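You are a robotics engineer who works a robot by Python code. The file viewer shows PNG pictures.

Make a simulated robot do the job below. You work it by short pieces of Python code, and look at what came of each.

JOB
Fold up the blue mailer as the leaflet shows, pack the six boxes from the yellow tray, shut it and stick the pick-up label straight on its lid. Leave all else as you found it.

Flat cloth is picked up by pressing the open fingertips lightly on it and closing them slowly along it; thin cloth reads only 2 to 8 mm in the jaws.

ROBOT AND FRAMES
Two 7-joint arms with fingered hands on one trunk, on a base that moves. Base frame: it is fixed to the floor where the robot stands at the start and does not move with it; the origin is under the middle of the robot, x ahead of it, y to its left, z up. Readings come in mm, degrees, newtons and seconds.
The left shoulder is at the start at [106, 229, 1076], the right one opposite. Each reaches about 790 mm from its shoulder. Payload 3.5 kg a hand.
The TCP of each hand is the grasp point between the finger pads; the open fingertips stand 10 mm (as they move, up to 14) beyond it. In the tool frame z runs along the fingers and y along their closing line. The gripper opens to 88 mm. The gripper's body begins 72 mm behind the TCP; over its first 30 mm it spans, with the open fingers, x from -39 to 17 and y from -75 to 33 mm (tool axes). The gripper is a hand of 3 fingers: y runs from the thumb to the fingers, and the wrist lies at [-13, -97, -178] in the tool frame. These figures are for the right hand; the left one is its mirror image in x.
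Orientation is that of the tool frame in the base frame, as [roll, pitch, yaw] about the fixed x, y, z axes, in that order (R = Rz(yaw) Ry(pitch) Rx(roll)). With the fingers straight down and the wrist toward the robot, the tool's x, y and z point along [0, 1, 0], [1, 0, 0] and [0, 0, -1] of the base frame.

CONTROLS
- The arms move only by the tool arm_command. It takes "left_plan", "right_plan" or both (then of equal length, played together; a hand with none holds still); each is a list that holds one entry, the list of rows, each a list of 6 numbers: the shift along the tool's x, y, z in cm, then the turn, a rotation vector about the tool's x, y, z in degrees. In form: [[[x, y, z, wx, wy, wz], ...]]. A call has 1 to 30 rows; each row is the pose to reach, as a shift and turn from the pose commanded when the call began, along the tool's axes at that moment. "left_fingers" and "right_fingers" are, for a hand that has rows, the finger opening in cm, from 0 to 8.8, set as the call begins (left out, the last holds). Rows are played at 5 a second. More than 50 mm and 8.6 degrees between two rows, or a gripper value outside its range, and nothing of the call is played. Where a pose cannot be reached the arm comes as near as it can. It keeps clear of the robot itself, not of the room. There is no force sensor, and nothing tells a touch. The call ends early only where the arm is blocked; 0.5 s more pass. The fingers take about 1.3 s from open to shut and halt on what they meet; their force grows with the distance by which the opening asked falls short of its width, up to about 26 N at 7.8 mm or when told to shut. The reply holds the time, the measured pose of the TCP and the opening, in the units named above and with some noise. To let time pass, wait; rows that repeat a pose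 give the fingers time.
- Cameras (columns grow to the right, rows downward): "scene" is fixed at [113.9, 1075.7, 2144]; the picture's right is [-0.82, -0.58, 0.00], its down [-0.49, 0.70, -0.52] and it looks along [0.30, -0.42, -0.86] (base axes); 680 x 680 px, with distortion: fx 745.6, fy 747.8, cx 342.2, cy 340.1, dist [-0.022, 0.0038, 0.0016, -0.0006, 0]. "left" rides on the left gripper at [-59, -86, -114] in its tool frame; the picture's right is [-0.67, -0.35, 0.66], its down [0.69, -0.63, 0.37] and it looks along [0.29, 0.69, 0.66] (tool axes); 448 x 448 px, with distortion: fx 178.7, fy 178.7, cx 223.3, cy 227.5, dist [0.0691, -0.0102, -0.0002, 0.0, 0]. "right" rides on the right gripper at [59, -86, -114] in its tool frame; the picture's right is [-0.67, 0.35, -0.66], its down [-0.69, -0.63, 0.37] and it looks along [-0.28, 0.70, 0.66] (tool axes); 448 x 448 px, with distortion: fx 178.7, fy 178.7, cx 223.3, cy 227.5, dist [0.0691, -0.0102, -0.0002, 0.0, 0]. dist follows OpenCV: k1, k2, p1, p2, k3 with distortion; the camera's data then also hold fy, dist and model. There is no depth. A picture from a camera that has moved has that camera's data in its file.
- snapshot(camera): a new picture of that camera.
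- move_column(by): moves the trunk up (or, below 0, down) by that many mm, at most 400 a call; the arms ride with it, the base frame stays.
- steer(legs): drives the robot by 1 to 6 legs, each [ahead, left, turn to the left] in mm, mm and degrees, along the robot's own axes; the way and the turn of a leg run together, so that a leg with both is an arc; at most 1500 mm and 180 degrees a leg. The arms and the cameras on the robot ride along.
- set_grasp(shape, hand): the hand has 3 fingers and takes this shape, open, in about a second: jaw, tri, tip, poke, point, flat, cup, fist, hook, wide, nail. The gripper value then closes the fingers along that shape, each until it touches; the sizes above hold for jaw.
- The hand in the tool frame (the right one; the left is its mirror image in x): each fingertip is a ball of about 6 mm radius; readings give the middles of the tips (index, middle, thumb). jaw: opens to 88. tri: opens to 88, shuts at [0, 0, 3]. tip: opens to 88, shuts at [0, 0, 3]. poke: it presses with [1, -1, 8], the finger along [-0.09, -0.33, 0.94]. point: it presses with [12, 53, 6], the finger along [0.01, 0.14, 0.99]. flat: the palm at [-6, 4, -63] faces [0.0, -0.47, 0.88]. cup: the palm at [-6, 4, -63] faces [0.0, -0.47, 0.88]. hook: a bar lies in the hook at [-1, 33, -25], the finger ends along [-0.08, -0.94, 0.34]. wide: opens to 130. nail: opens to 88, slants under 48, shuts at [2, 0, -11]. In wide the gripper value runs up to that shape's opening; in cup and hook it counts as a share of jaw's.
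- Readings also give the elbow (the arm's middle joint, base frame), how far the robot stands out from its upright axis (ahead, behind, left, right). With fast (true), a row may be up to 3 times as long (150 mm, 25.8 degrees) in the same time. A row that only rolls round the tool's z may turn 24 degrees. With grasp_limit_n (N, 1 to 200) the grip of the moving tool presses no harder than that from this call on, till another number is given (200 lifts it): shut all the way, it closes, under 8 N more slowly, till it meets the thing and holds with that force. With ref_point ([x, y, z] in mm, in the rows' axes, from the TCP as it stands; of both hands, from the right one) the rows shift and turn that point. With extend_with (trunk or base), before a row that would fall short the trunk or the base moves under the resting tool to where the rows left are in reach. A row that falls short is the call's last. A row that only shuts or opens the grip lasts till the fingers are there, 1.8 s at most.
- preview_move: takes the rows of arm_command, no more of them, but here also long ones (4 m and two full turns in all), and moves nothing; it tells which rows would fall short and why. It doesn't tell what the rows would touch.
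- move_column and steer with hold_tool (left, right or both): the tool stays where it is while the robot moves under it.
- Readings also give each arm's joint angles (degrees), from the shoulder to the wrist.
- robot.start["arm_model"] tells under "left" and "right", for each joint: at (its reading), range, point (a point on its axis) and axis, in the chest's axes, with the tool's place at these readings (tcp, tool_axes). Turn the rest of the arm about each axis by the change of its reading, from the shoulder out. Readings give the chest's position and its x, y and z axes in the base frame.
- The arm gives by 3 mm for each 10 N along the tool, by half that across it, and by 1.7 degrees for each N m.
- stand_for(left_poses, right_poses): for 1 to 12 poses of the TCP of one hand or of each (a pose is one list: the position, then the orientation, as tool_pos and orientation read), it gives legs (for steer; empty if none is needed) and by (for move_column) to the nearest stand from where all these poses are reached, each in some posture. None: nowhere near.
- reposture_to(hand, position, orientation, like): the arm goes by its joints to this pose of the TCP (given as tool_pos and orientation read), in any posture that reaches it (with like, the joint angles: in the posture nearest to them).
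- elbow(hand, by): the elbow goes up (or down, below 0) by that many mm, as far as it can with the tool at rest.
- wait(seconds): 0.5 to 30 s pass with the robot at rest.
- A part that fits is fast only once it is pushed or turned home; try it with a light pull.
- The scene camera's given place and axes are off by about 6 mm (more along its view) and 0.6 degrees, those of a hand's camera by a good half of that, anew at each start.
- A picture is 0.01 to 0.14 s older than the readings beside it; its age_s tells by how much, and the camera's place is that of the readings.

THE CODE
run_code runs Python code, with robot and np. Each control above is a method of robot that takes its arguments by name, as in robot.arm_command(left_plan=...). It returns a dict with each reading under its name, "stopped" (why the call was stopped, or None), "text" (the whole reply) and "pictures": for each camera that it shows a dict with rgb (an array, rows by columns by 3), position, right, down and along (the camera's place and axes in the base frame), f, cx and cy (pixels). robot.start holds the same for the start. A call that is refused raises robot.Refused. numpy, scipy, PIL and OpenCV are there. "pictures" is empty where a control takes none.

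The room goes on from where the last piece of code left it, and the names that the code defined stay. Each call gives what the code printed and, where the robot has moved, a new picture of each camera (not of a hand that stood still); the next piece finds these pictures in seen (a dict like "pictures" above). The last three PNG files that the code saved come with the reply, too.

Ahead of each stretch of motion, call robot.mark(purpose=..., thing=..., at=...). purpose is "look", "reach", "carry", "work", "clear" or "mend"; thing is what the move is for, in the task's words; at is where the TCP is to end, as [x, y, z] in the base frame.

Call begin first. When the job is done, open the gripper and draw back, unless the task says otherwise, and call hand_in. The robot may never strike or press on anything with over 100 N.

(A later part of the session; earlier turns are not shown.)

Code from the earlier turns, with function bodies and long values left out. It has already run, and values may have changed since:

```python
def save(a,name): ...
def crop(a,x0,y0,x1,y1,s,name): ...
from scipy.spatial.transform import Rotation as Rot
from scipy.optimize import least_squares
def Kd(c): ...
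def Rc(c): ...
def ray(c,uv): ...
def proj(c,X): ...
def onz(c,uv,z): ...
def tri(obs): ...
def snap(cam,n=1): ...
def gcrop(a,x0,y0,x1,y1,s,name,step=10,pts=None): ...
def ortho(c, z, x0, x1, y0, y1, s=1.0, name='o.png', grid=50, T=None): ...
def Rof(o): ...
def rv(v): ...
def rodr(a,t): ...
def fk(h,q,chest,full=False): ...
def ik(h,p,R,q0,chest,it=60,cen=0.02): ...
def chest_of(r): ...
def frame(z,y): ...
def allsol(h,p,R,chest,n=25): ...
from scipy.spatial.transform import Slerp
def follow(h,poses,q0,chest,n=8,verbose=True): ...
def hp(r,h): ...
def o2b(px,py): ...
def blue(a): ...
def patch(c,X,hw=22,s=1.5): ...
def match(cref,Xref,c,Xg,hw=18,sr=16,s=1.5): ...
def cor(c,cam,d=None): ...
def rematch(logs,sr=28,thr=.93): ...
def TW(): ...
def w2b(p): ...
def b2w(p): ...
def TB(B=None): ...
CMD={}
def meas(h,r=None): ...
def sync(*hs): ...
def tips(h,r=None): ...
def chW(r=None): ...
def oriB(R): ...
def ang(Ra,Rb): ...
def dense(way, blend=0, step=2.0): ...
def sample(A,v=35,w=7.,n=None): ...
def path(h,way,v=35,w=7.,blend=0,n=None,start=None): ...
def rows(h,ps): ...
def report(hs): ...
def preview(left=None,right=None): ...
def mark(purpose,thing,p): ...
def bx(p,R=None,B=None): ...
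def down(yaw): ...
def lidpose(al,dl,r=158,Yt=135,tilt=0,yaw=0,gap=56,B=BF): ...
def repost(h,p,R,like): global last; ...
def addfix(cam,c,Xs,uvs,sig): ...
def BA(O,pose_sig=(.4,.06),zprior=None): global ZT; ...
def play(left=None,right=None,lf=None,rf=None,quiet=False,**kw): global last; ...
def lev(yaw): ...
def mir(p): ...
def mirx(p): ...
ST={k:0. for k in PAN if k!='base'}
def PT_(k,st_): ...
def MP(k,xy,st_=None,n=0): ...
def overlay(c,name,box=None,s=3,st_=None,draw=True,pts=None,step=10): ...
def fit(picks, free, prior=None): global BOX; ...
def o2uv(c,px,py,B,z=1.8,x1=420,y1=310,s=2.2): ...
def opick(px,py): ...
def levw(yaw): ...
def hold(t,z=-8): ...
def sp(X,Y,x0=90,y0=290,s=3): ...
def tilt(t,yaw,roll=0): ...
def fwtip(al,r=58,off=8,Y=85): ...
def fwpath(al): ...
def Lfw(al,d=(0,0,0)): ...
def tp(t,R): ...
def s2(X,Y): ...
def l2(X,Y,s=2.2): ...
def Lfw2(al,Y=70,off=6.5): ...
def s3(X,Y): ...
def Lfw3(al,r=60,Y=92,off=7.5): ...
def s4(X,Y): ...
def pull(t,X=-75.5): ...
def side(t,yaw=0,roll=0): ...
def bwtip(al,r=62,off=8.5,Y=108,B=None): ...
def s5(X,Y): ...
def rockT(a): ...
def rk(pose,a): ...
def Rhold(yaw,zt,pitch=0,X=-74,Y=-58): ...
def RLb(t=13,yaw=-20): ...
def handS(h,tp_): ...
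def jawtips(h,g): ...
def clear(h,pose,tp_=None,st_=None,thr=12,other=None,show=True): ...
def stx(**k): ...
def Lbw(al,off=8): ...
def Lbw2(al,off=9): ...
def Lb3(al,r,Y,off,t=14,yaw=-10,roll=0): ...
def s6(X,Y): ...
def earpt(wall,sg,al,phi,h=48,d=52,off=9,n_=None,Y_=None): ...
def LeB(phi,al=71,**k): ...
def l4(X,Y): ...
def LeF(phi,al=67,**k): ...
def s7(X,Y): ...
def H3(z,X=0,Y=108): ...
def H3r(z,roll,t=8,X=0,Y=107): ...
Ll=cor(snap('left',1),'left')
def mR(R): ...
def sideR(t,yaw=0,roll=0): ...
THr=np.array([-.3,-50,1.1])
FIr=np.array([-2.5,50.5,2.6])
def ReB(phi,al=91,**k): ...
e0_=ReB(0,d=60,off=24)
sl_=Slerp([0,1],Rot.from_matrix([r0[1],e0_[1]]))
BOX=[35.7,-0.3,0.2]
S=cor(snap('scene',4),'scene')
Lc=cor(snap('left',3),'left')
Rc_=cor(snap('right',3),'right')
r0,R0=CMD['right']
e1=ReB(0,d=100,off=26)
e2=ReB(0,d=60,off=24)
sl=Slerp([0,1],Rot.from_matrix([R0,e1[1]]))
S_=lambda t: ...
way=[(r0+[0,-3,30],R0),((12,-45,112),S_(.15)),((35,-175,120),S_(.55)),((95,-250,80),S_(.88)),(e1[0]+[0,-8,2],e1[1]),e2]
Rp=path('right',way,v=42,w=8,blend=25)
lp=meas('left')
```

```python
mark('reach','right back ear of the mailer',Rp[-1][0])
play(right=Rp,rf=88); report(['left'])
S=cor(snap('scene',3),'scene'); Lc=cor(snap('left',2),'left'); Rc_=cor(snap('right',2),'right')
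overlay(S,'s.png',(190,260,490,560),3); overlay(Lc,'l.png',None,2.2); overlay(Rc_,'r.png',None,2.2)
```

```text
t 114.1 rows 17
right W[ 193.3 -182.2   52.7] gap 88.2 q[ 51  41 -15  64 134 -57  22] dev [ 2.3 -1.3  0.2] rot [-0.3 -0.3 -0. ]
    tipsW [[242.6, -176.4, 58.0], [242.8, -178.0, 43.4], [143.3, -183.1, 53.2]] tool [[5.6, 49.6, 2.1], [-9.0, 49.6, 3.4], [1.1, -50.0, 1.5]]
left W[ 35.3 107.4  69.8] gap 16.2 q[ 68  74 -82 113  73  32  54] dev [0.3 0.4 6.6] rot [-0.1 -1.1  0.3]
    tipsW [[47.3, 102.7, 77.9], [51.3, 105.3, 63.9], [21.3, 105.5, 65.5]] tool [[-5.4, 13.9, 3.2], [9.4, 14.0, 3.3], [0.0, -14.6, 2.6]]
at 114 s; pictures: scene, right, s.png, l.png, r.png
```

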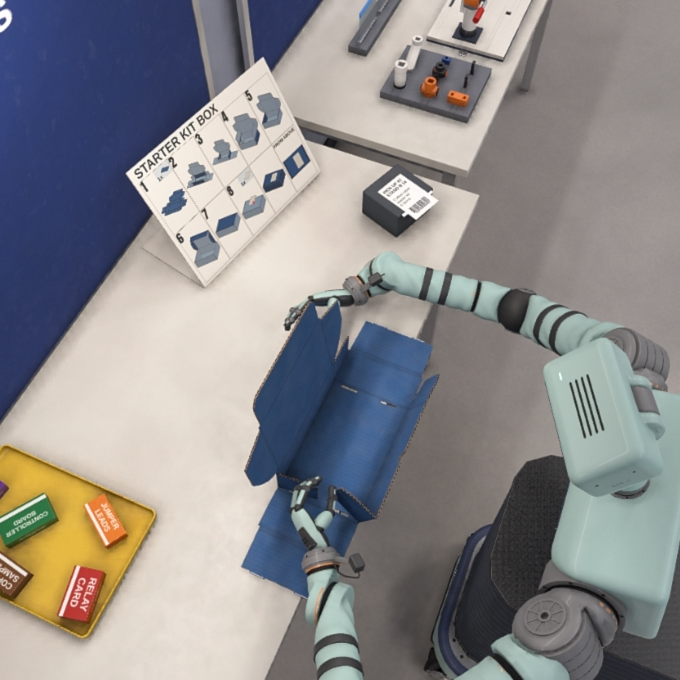

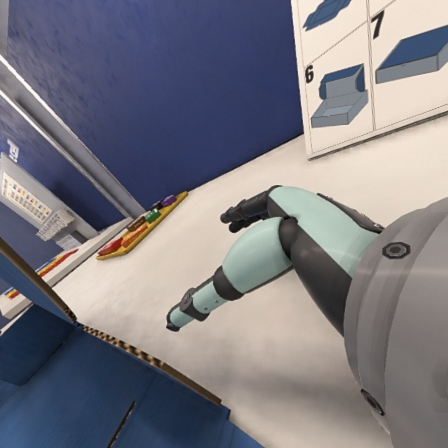

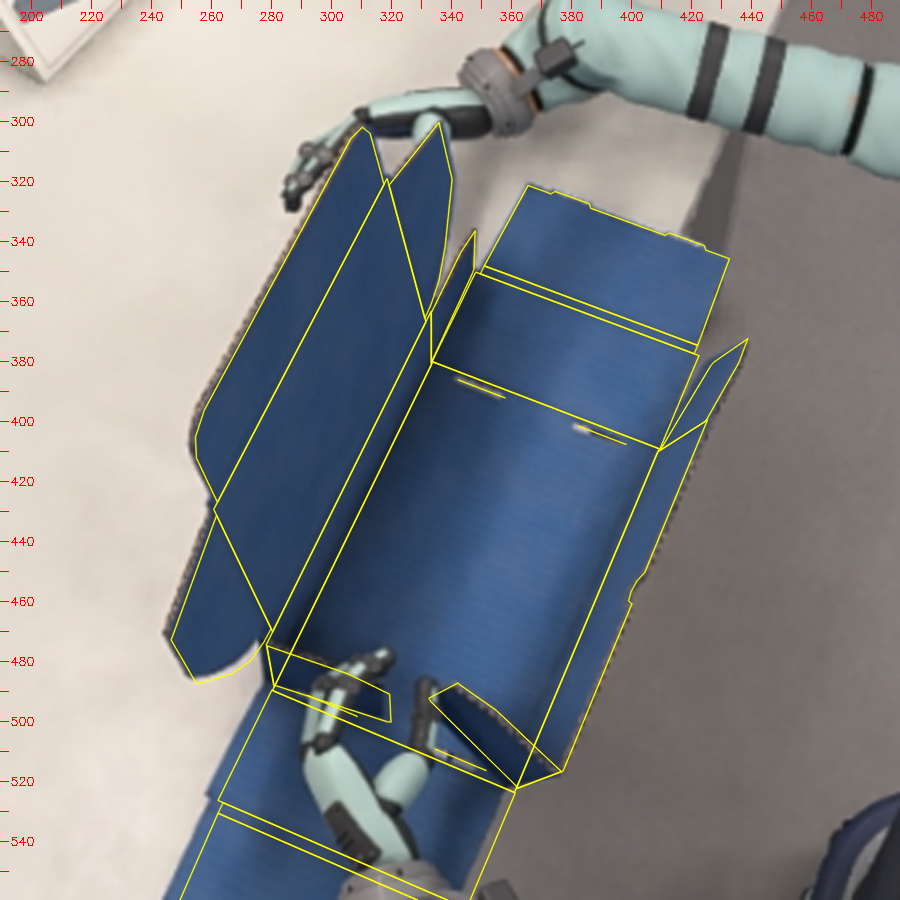

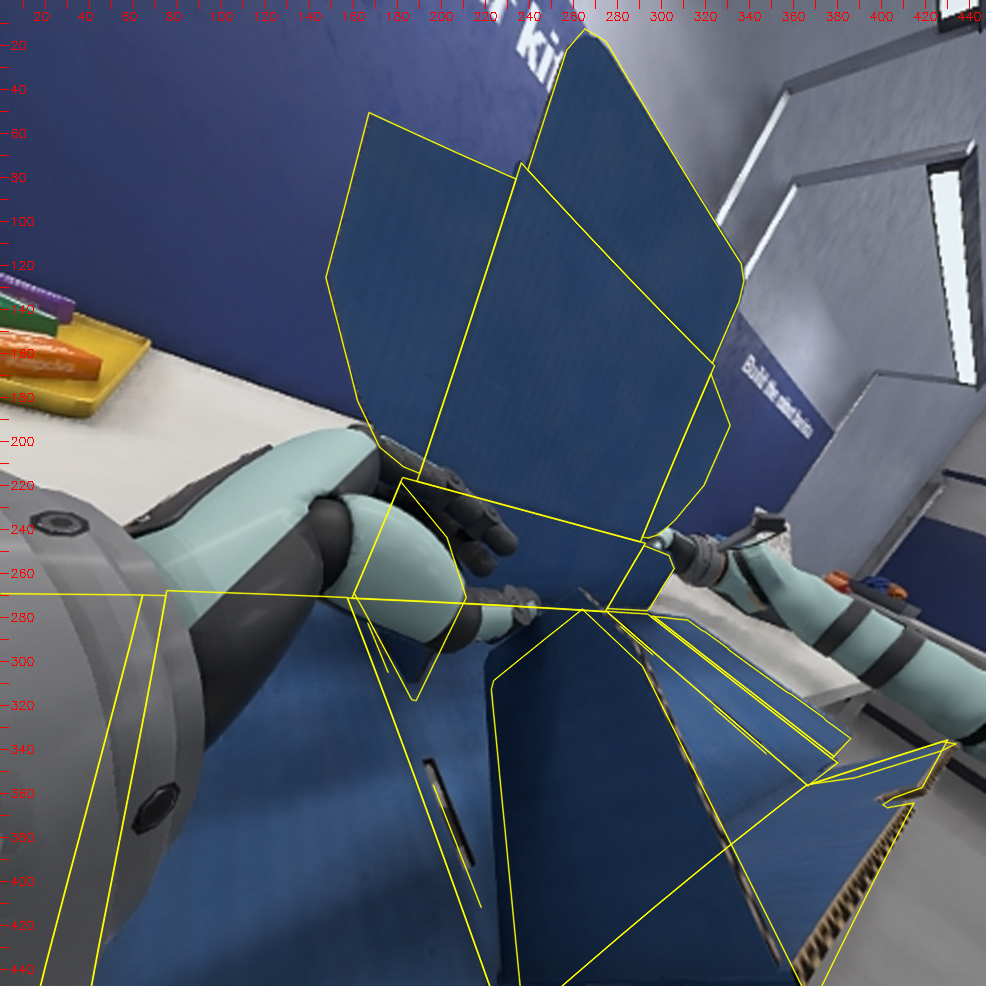

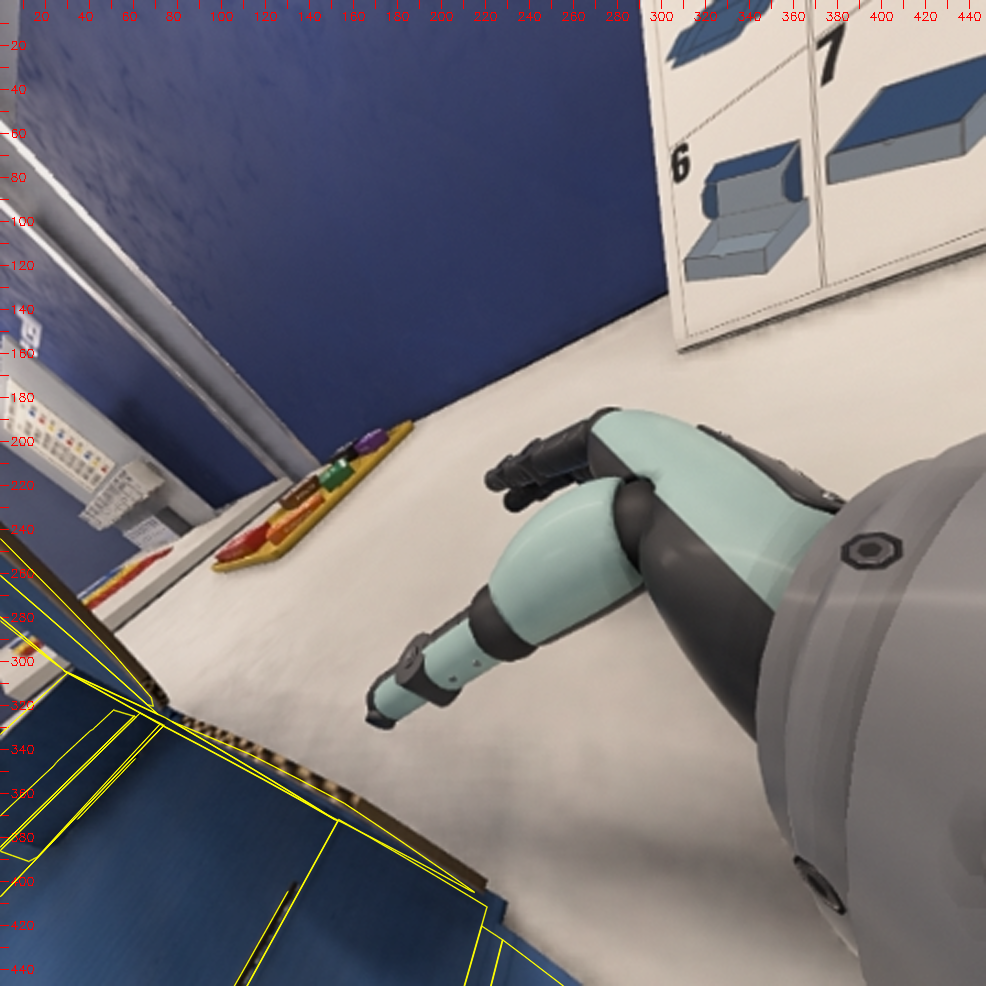

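```python
from scipy.ndimage import map_coordinates, gaussian_filter1d
def efit(items,free,k=5,it=3,upd=True,ns=10,pri=0.02):
    # items: (camera, panel, a, b[, n offset])
    global BOX
    x0=np.array([ST[f] for f in free],float); x=x0.copy()
    def pr(c,pn,a,b,s_,n=0): return proj(c,w2b(MP(pn,np.linspace(a,b,ns),s_,n)))
    for _ in range(it):
        s_=stx(**dict(zip(free,x))); obs=[]
        for c,pn,a,b,*n in items:
            n=n[0] if n else 0
            uv=pr(c,pn,a,b,s_,n); t=np.gradient(uv,axis=0); t/=np.linalg.norm(t,axis=1)[:,None]; nn=np.c_[-t[:,1],t[:,0]]
            ds=np.arange(-k-2,k+2.01,.25); im=c['rgb'].astype(float); bl=(im[...,2]-im[...,0])/(im.sum(2)+60)
            pf=np.mean([map_coordinates(bl,[(uv[:,1,None]+nn[:,1,None]*ds+t[:,1,None]*o),(uv[:,0,None]+nn[:,0,None]*ds+t[:,0,None]*o)],order=1) for o in(-2,-1,0,1,2)],0)
            g=np.abs(gaussian_filter1d(pf,3,axis=1,order=1))*(np.abs(ds)<=k); j=g.argmax(1)
            obs.append((c,pn,a,b,n,uv+nn*ds[j][:,None],nn))
        def res(x):
            s_=stx(**dict(zip(free,x))); return np.r_[np.concatenate([((pr(c,pn,a,b,s_,n)-o)*nn).sum(1) for c,pn,a,b,n,o,nn in obs]),pri*(x-x0)]
        s=least_squares(res,x,loss='cauchy',f_scale=.7); x=s.x
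    print({f:round(v,1) for f,v in zip(free,x)},'res',np.median(s.fun[:len(items)*ns].reshape(-1,ns),1).round(1))
    if upd: ST.update({f:float(v) for f,v in zip(free,x)}); BOX=[ST['x'],ST['y'],ST['th']]
its=[(S,'iL',(78.5,210),(76,275),1),(S,'oL',(82,140),(82,198),1),(S,'iL',(74,280),(60,280),1),(S,'iL',(25,280),(-15,280),1),(S,'iR',(78.5,-212),(76,-275),1),(S,'iR',(25,-280),(-15,-280),1),(S,'iR',(-78.5,-212),(-76,-275),1),(S,'oR',(-82,-135),(-82,-195),1)]
efit(its,['x','y','th'])
overlay(S,'s.png',(220,290,460,610),3)
overlay(Rc_,'r.png',(0,250,300,448),3)
```

```text
{'x': np.float64(39.4), 'y': np.float64(0.4), 'th': np.float64(-0.8)} res [ 0.3 -0.2 -0.   0.1  0.  -0.1  0.3 -2.4]
at 114 s; pictures: s.png, r.png
```

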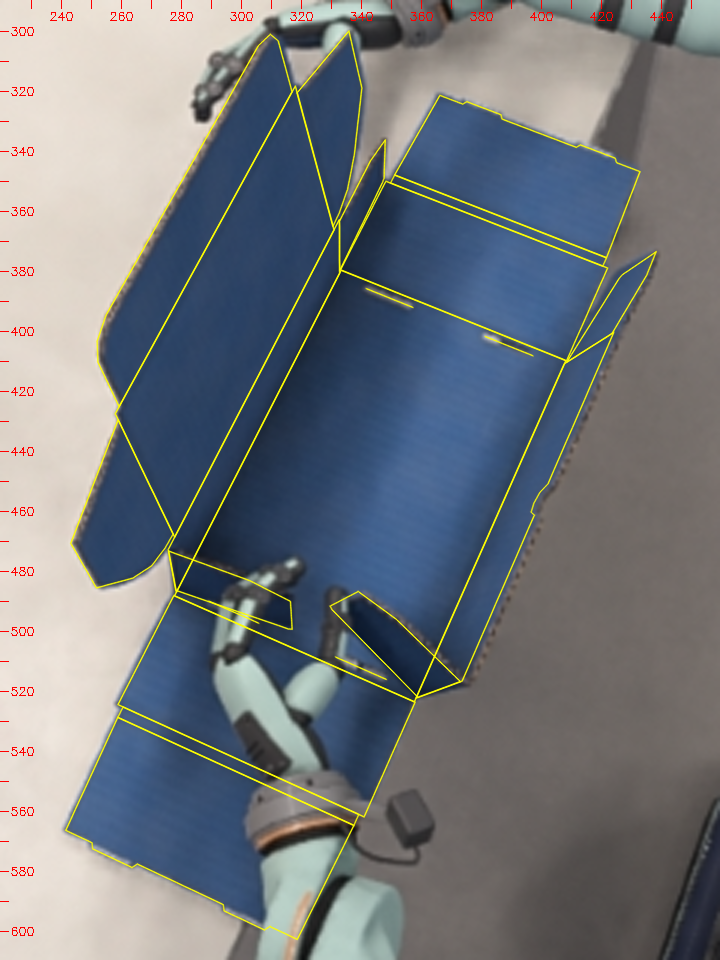

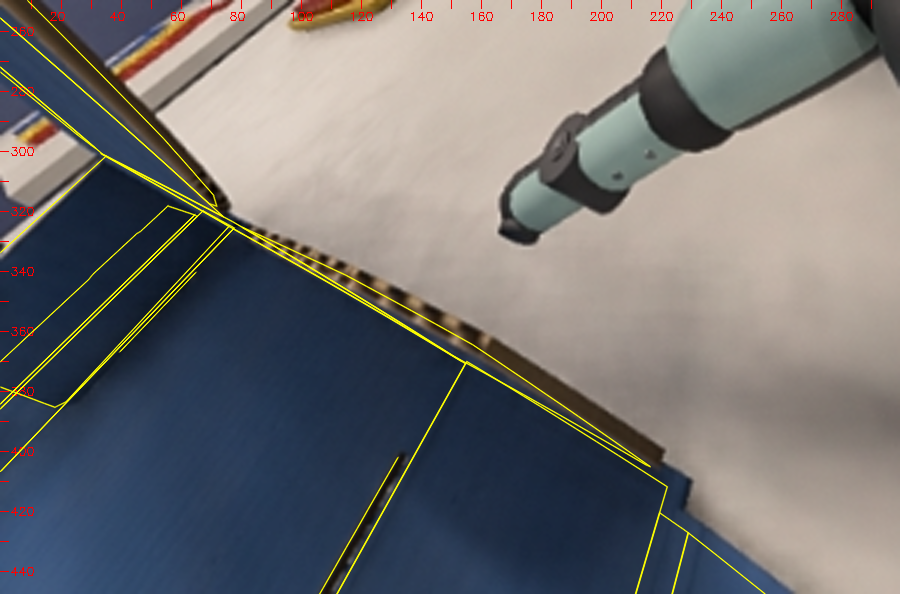

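```python
al=90.5
way=[ReB(ph,al=al,d=np.interp(ph,[0,60,130],[58,54,49]),off=9) for ph in np.arange(0,131,10)]
Rp=path('right',way,v=15,w=7,blend=6); print(len(Rp))
lp=meas('left')
for ph,p in zip(np.arange(0,131,10),way):
    print(ph,p[0].round(),end=''); clear('right',p,88,stx(eBR=ph),thr=9,other=('left',lp))
Rpin=way[-1][1]; pin=(earpt('back',-1,al,0,h=50,n_=3,Y_=86),Rpin); print(pin[0])
for g in(60,30,8): clear('right',pin,g,stx(eBR=180-np.degrees(np.arctan2(g/2,40))),thr=9)
preview(right=Rp+[pin])
```

```text
11
0 [ 177. -180.   52.]    thbT-eBR 1, thb-eBR 1
10 [ 167. -180.   52.]    thbT-eBR 1, thb-eBR 2
20 [ 157. -179.   52.]    thbT-eBR 1, thb-eBR 3
30 [ 148. -176.   52.]    thbT-eBR 1, thb-eBR 3
40 [ 139. -172.   52.]    thbT-eBR 1, thb-eBR 4
50 [ 132. -166.   52.]    thbT-eBR 1, thb-eBR 4
60 [ 126. -159.   52.]    thbT-eBR 1, thb-eBR 5
70 [ 121. -152.   52.]    thbT-eBR 1, thb-eBR 5
80 [ 118. -144.   52.]    thbT-eBR 1, thb-eBR 5
90 [ 117. -135.   52.]    thbT-eBR 2, thb-eBR 5
100 [ 117. -126.   52.]    thbT-eBR 2, thb-eBR 5
110 [ 118. -117.   52.]    thbT-eBR 2, thb-eBR 5
120 [ 121. -109.   52.]    thbT-eBR 2, thb-eBR 5
130 [ 126. -102.   52.]    thbT-eBR 2, thb-eBR 4
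[116.25 -86.7   51.47]
    thbT-eBR 0, thb-eBR 3
    thbT-eBR 1, thb-eBR 4
    midT-back -0, idxT-back -0, thbT-eBR 2, mid-back 2, idx-back 3, midT-eBR 3, idxT-eBR 4, thb-eBR 5, mid-eBR 6, thbT-back 6, idx-eBR 6, thb-back 8
every row is in reach
at 114 s; pictures: scene
```

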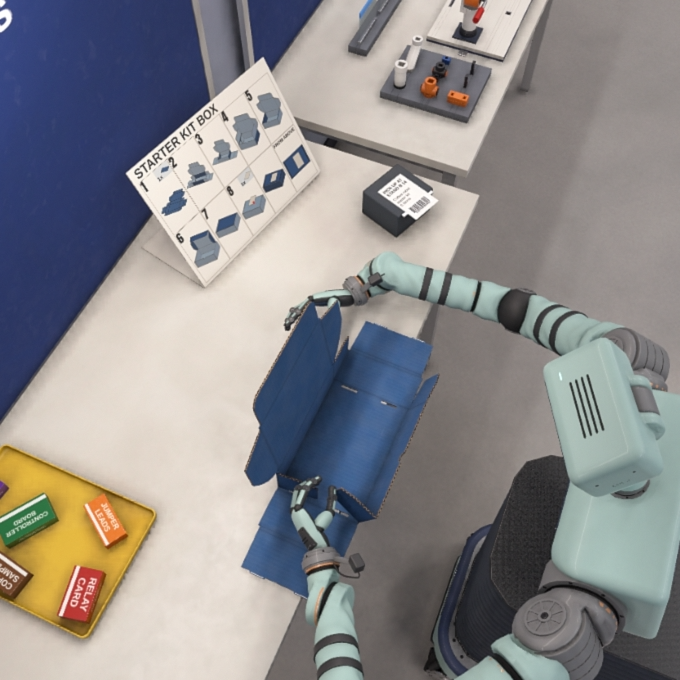

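```python
Rp=path('right',way[:-1],v=15,w=7,blend=6)
mark('work','right back ear of the mailer',Rp[-1][0])
play(right=Rp); report(['left'])
S=cor(snap('scene',3),'scene'); Rc_=cor(snap('right',2),'right'); Lc=cor(snap('left',2),'left')
def sides(S): return [(S,'iL',(78.5,210),(76,275),1),(S,'oL',(82,140),(82,198),1),(S,'iL',(74,280),(60,280),1),(S,'iL',(25,280),(-15,280),1),(S,'iR',(-78.5,-212),(-76,-275),1),(S,'iR',(25,-280),(-25,-280),1)]
ST['eBR']=118; efit(sides(S),['x','y','th'])
overlay(S,'s.png',(220,290,460,610),3); overlay(Rc_,'r.png',None,2.2); overlay(Lc,'l.png',None,2.2)
```

```text
t 116.6 rows 10
right W[ 122.8 -109.3   51.1] gap 89.2 q[ 40  48 -26  96 105 -24  43] dev [ 1.5 -0.2 -0.5] rot [-0.1 -0.5  0.1]
    tipsW [[172.5, -108.7, 56.5], [172.5, -110.2, 42.0], [71.9, -105.5, 51.7]] tool [[5.6, 49.6, 2.1], [-9.0, 49.6, 3.4], [1.3, -51.1, 1.0]]
left W[ 35.2 107.3  69.6] gap 16.2 q[ 68  74 -82 113  73  32  54] dev [0.2 0.3 6.4] rot [-0.1 -1.1  0.3]
    tipsW [[47.2, 102.6, 77.7], [51.2, 105.3, 63.7], [21.1, 105.4, 65.3]] tool [[-5.4, 13.9, 3.2], [9.4, 14.0, 3.3], [0.0, -14.6, 2.6]]
{'x': np.float64(37.8), 'y': np.float64(2.9), 'th': np.float64(-2.2)} res [ 0.  -0.2  0.   0.   0.  -1.2]
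at 117 s; pictures: scene, right, s.png, r.png, l.png
```

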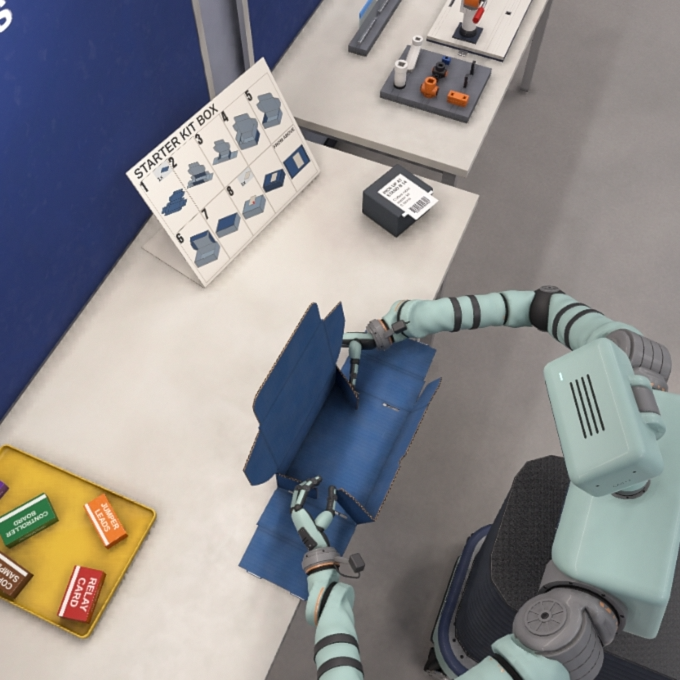

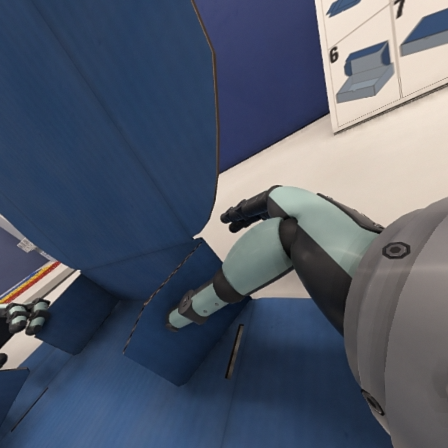

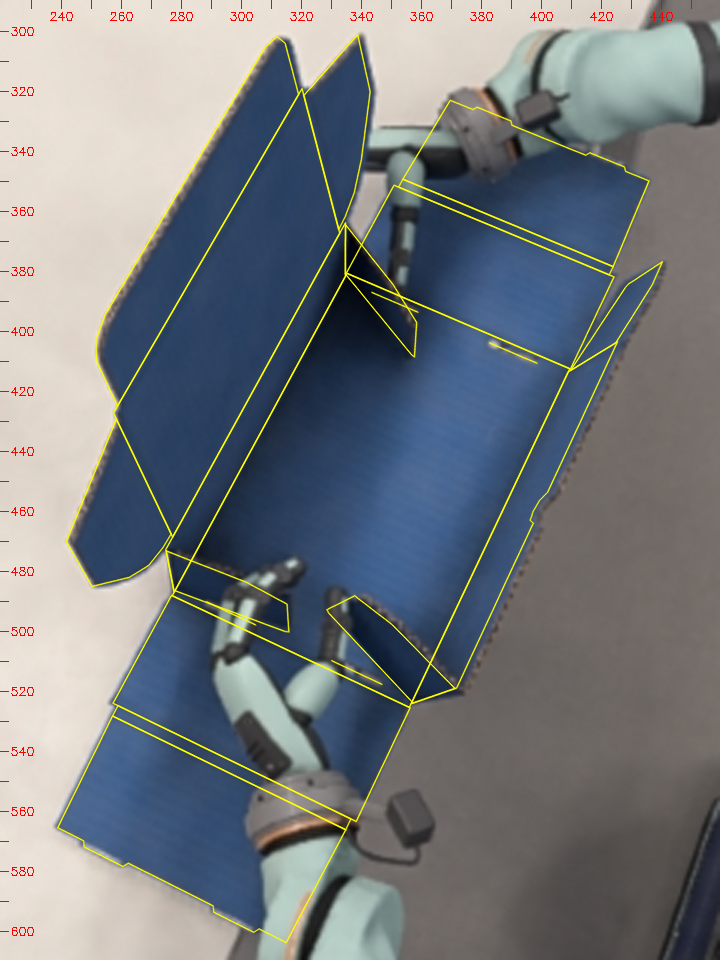

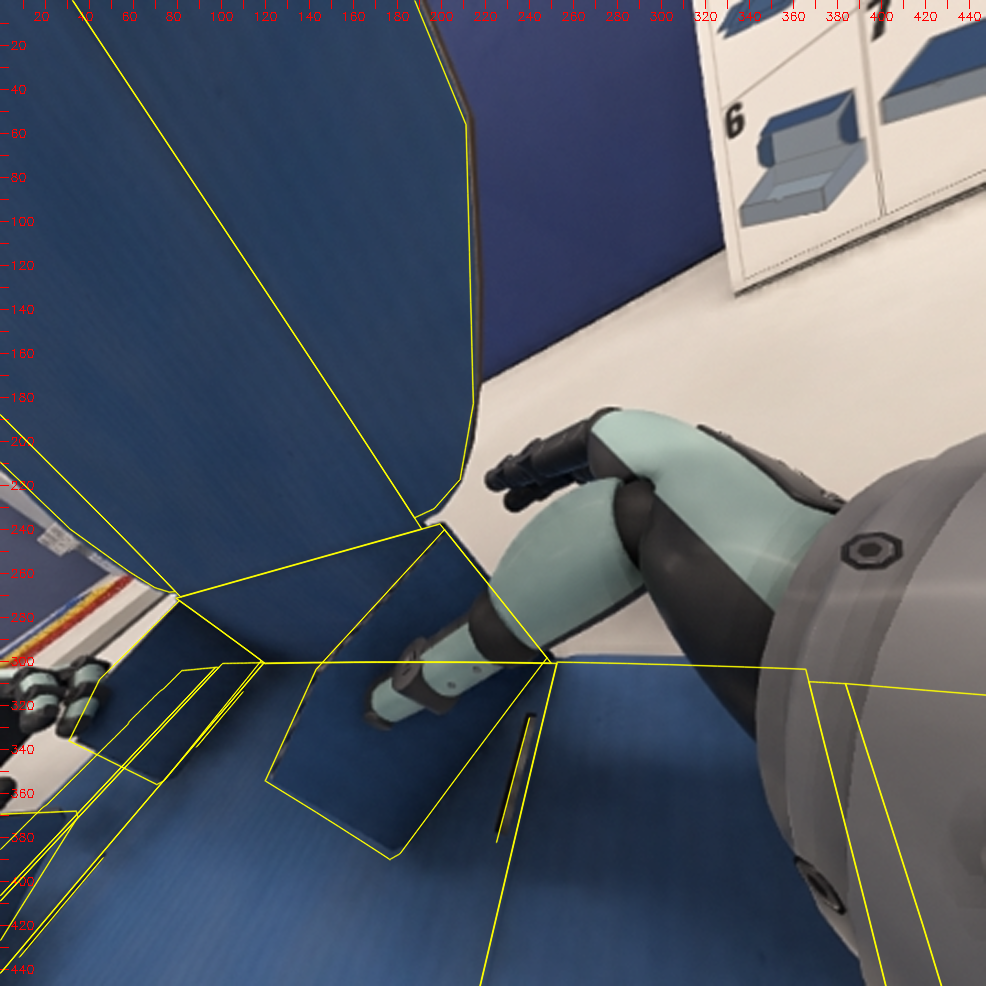

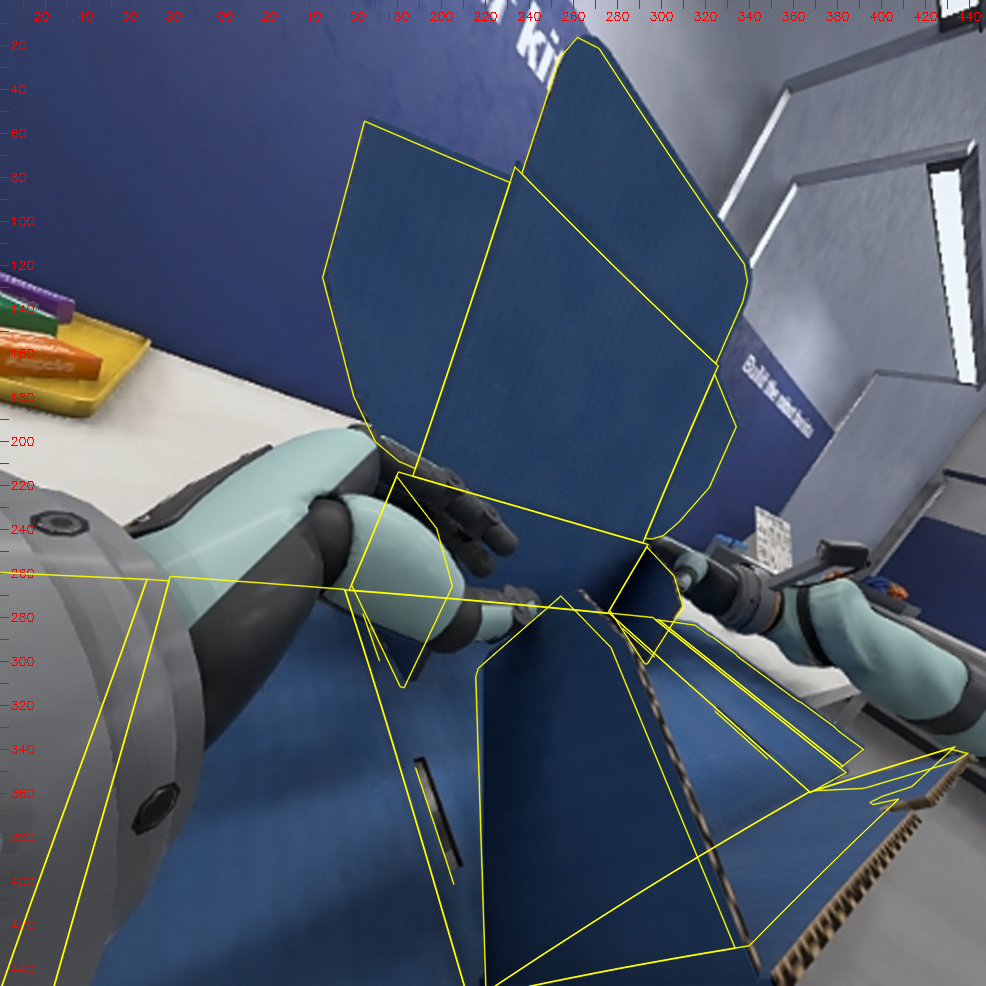

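```python
Rpin=bx([0,0,0],sideR(11,3,0))[1]; pin=(earpt('back',-1,90.5,0,h=50,n_=2.5,Y_=86),Rpin); print(pin[0])
Rp=path('right',[pin],v=7,w=3); print(len(Rp))
mark('work','right back ear of the mailer',pin[0])
play(right=Rp,rf=2,grasp_limit_n=22)
last=robot.wait(seconds=1.8); report(['right','left'])
S=cor(snap('scene',3),'scene'); Rc_=cor(snap('right',2),'right')
ST['eBR']=176; efit(sides(S),['x','y','th'])
overlay(S,'s.png',(220,290,460,610),3); overlay(Rc_,'r.png',None,2.2)
```

```text
[113.07 -86.02  51.48]
5
t 118.1 rows 5
right W[115.1 -86.5  51.3] gap 61.3 q[ 42  50 -33 100  81 -16  64] dev [ 2.  -0.5 -0.2] rot [-0.2 -0.1 -0.1]
    tipsW [[143.2, -85.6, 55.6], [144.4, -87.4, 41.8], [64.1, -81.5, 51.0]] tool [[4.9, 27.9, 2.6], [-9.0, 29.2, 3.6], [-0.1, -51.2, 0.3]]
right W[115.7 -85.9  51. ] gap 8.1 q[ 42  50 -33 100  81 -16  64] dev [ 2.6  0.1 -0.5] rot [-0.3 -0.  -0.1]
    tipsW [[111.1, -85.7, 56.1], [115.6, -87.7, 41.7], [93.6, -79.5, 50.1]] tool [[5.0, -4.6, -1.2], [-9.4, 0.0, 0.0], [0.0, -22.6, 4.4]]
left W[ 35.3 107.5  69.5] gap 16.3 q[ 68  73 -82 112  73  32  54] dev [0.3 0.5 6.3] rot [-0.1 -1.1  0.3]
    tipsW [[47.4, 102.8, 77.6], [51.3, 105.4, 63.6], [21.3, 105.6, 65.2]] tool [[-5.4, 13.9, 3.2], [9.4, 14.0, 3.3], [0.0, -14.6, 2.6]]
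{'x': np.float64(34.0), 'y': np.float64(3.8), 'th': np.float64(-4.3)} res [ 0.2 -0.2  0.  -0.  -0.1 -1.1]
at 120 s; pictures: scene, right, s.png, r.png
```

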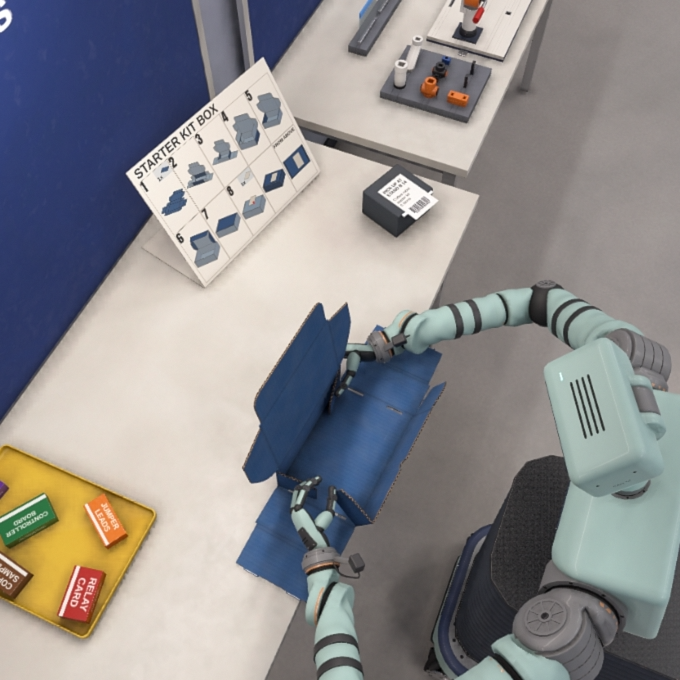

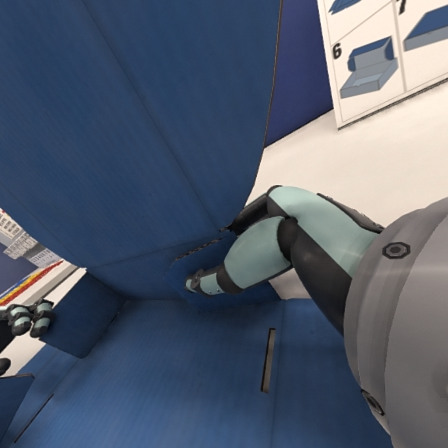

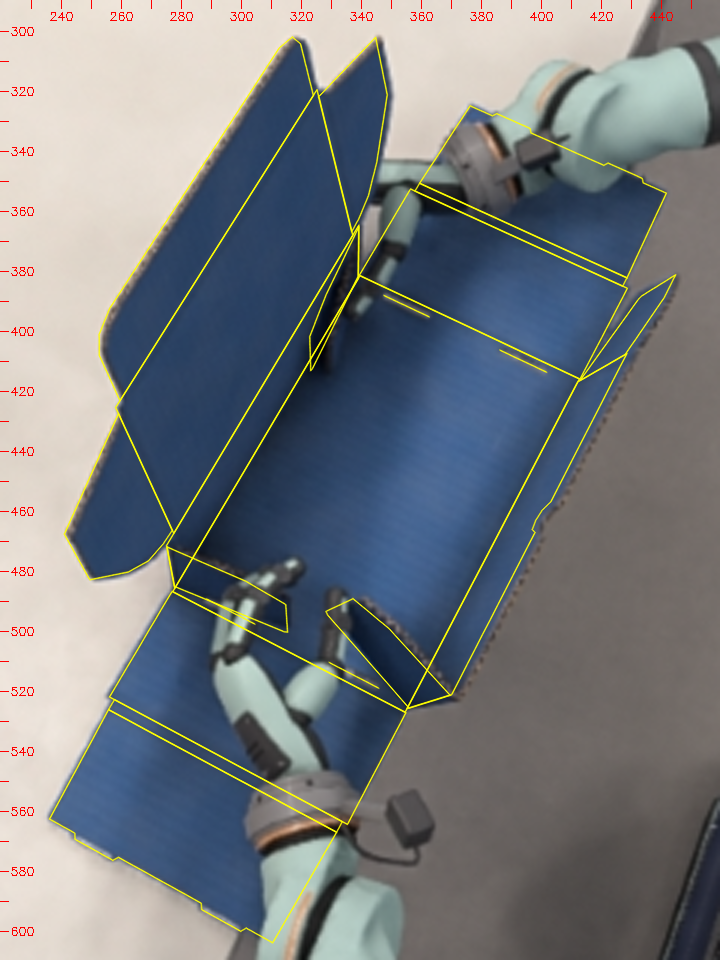

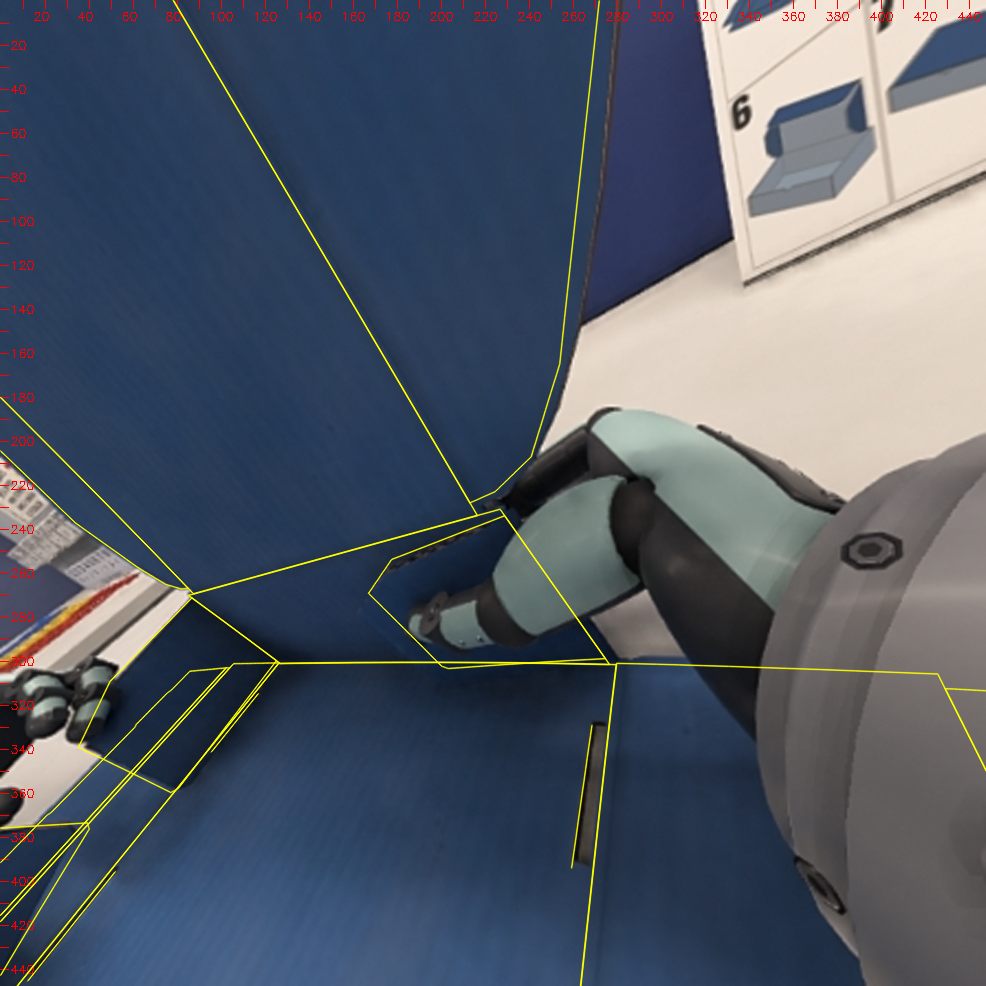

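```python
piv=np.array([62,110,0.]); Z=rv([0,0,4.0]); p,R=CMD['right']
tg=(piv+Z@(p-piv),Z@R); print(tg[0])
mark('work','mailer, right back ear',tg[0])
play(right=path('right',[tg],v=6,w=2)); report(['left'])
S=cor(snap('scene',3),'scene'); Rc_=cor(snap('right',2),'right')
ST.update(x=41,y=0,th=-.5); efit(sides(S),['x','y','th'])
overlay(S,'s.png',(220,290,460,610),3); overlay(Rc_,'r.png',None,2.2)
```

```text
[126.62 -81.98  51.48]
t 121.4 rows 4
right W[128.  -83.5  50.8] gap 0.0 q[ 45  48 -33  94 107 -21  41] dev [ 1.3 -1.6 -0.7] rot [-0.1 -0.2  0.1]
    tipsW [[119.3, -83.5, 54.9], [120.5, -85.9, 41.7], [104.1, -81.5, 50.0]] tool [[4.1, -8.6, -0.9], [-9.3, -7.4, -0.7], [-0.3, -23.9, 1.7]]
left W[ 34.8 106.5  69.3] gap 15.7 q[ 68  73 -82 112  72  32  54] dev [-0.2 -0.6  6.1] rot [ 0.1 -1.1  0.3]
    tipsW [[46.8, 101.7, 77.3], [52.0, 103.4, 64.4], [21.3, 105.8, 64.8]] tool [[-5.4, 13.9, 3.2], [8.5, 15.5, 4.1], [0.5, -14.2, 1.4]]
{'x': np.float64(39.6), 'y': np.float64(2.3), 'th': np.float64(-2.5)} res [ 0.1 -0.2 -0.1  0.1  0.  -4.2]
at 121 s; pictures: scene, right, s.png, r.png
```

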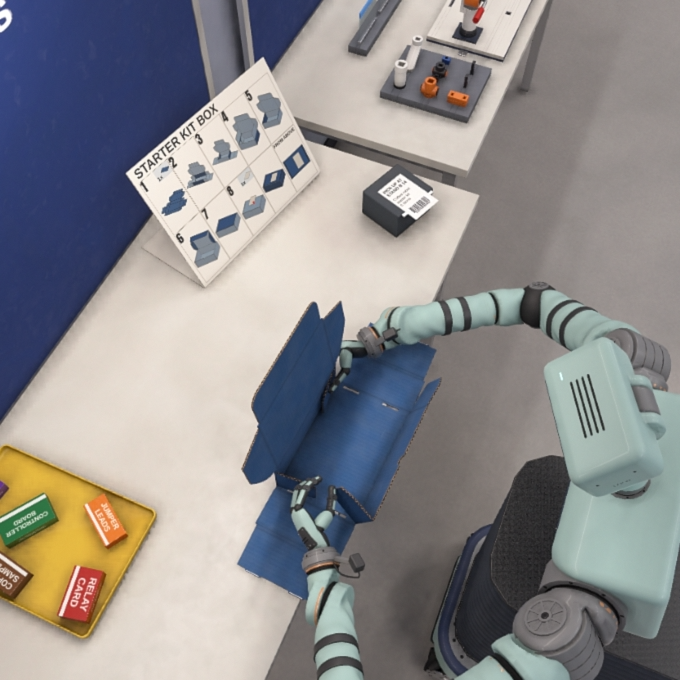

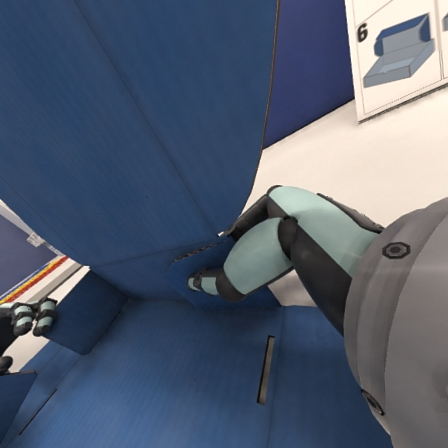

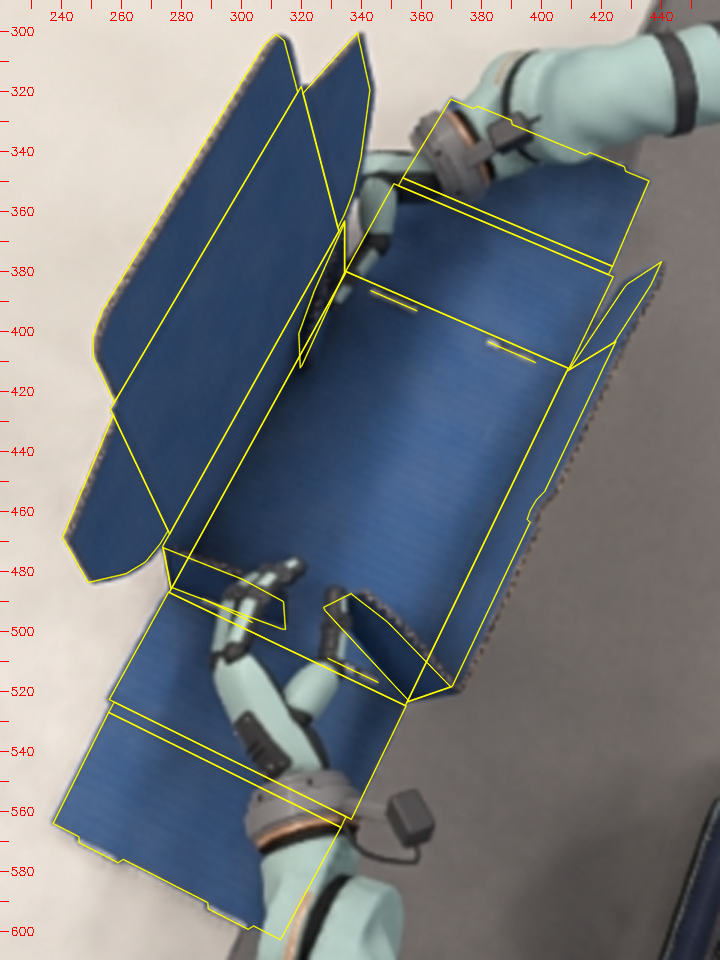

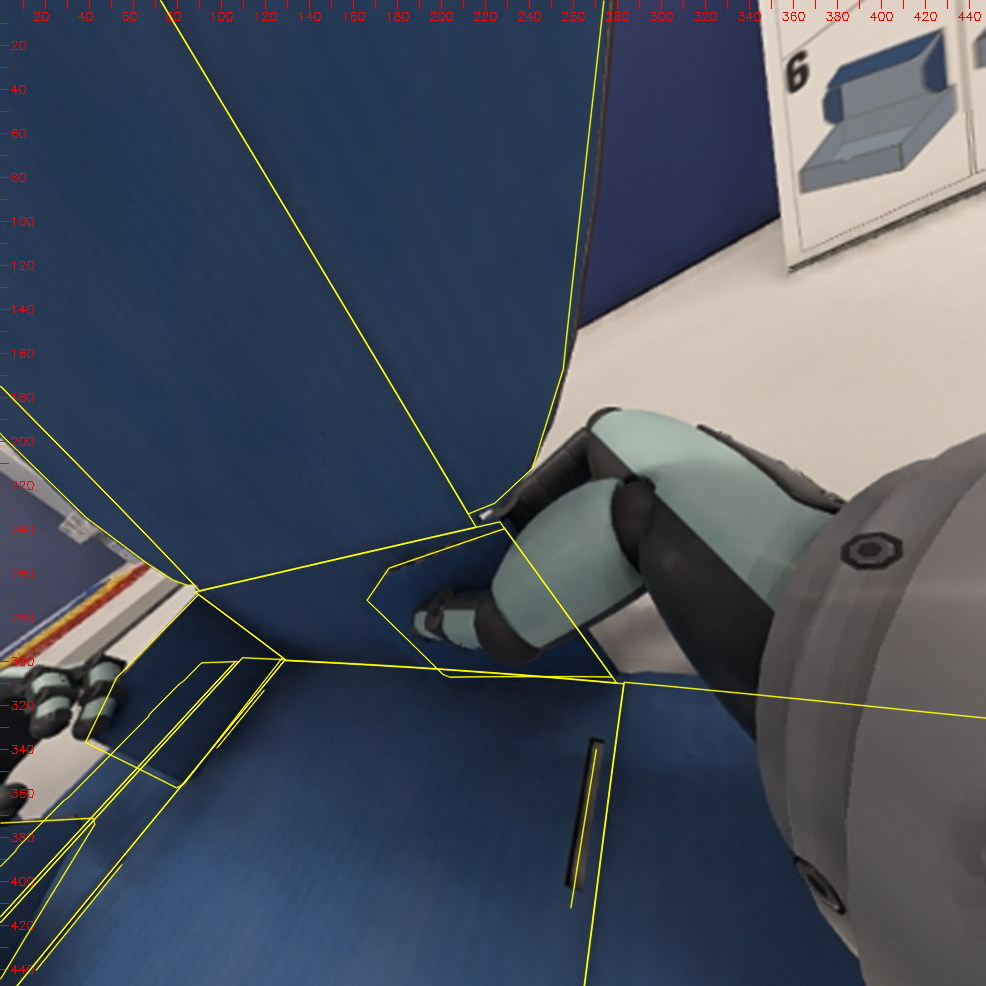

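```python
Lc=cor(snap('left',3),'left')
efit([(S,'front',(-156.5,-115),(-156.5,-20),-1),(S,'front',(-156.5,20),(-156.5,115),-1),(S,'eFR',(-154,-125),(-151,-170),-1)],['front'],k=4)
ST.update(eFL=112,eFR=-3,eBR=92)
overlay(Lc,'l.png',None,2.2)
def ReF(phi,al=68,**k):
    R=bx([0,0,0],sideR(13,np.interp(phi,[0,90],[5,0]),np.interp(phi,[0,90],[14,20])))[1]; return earpt('front',-1,al,phi,**k)-R@FIr,R
al=ST['front']
r0,R0=CMD['right']; e1=ReF(0,al,d=102,off=24); e2=ReF(0,al,d=60,off=20); print(e1[0],e2[0])
sl=Slerp([0,1],Rot.from_matrix([R0,e1[1]])); S_=lambda t:sl(t).as_matrix()
way=[(r0+[-6,-8,0],R0),((112,-165,53),S_(.1)),((20,-222,56),S_(.5)),(e1[0]+[8,-6,0],e1[1]),e2]
Rp=path('right',way,v=36,w=7,blend=22); Rp=[(r0,R0)]+Rp; print(len(Rp))
lp=meas('left')
for i,p in enumerate(Rp):
    g=np.interp(i,[0,6],[15,88]); print(i,p[0].round(),end=''); clear('right',p,g,other=('left',lp))
preview(right=Rp)
```

```text
{'front': np.float64(66.1)} res [0.  0.  0.1]
[-142.84 -214.7    26.72] [-137.33 -172.91   28.34]
14
0 [127. -82.  51.]    thb-eBR -10, thbT-back -3, thb-back -1, thb-dR 11
1 [120. -98.  52.]    thb-eBR -7, thbT-back 9, thb-back 10
2 [ 116. -128.   52.]    thbT-eBR -4, thb-eBR -0
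3 [ 111. -161.   53.]    
4 [  85. -182.   54.]    
5 [  56. -200.   55.]    
6 [  27. -217.   56.]    
7 [  -6. -222.   51.]    
8 [ -39. -222.   45.]    
9 [ -72. -221.   39.]    
10 [-105. -221.   32.]    
11 [-135. -212.   27.]    
12 [-137. -185.   28.]    idx-eFR 5, idxT-eFR 7, mid-eFR 8, midT-eFR 9
13 [-137. -173.   28.]    idx-eFR 5, idxT-eFR 8, mid-eFR 8, midT-eFR 10
every row is in reach
at 121 s; pictures: scene, l.png
```

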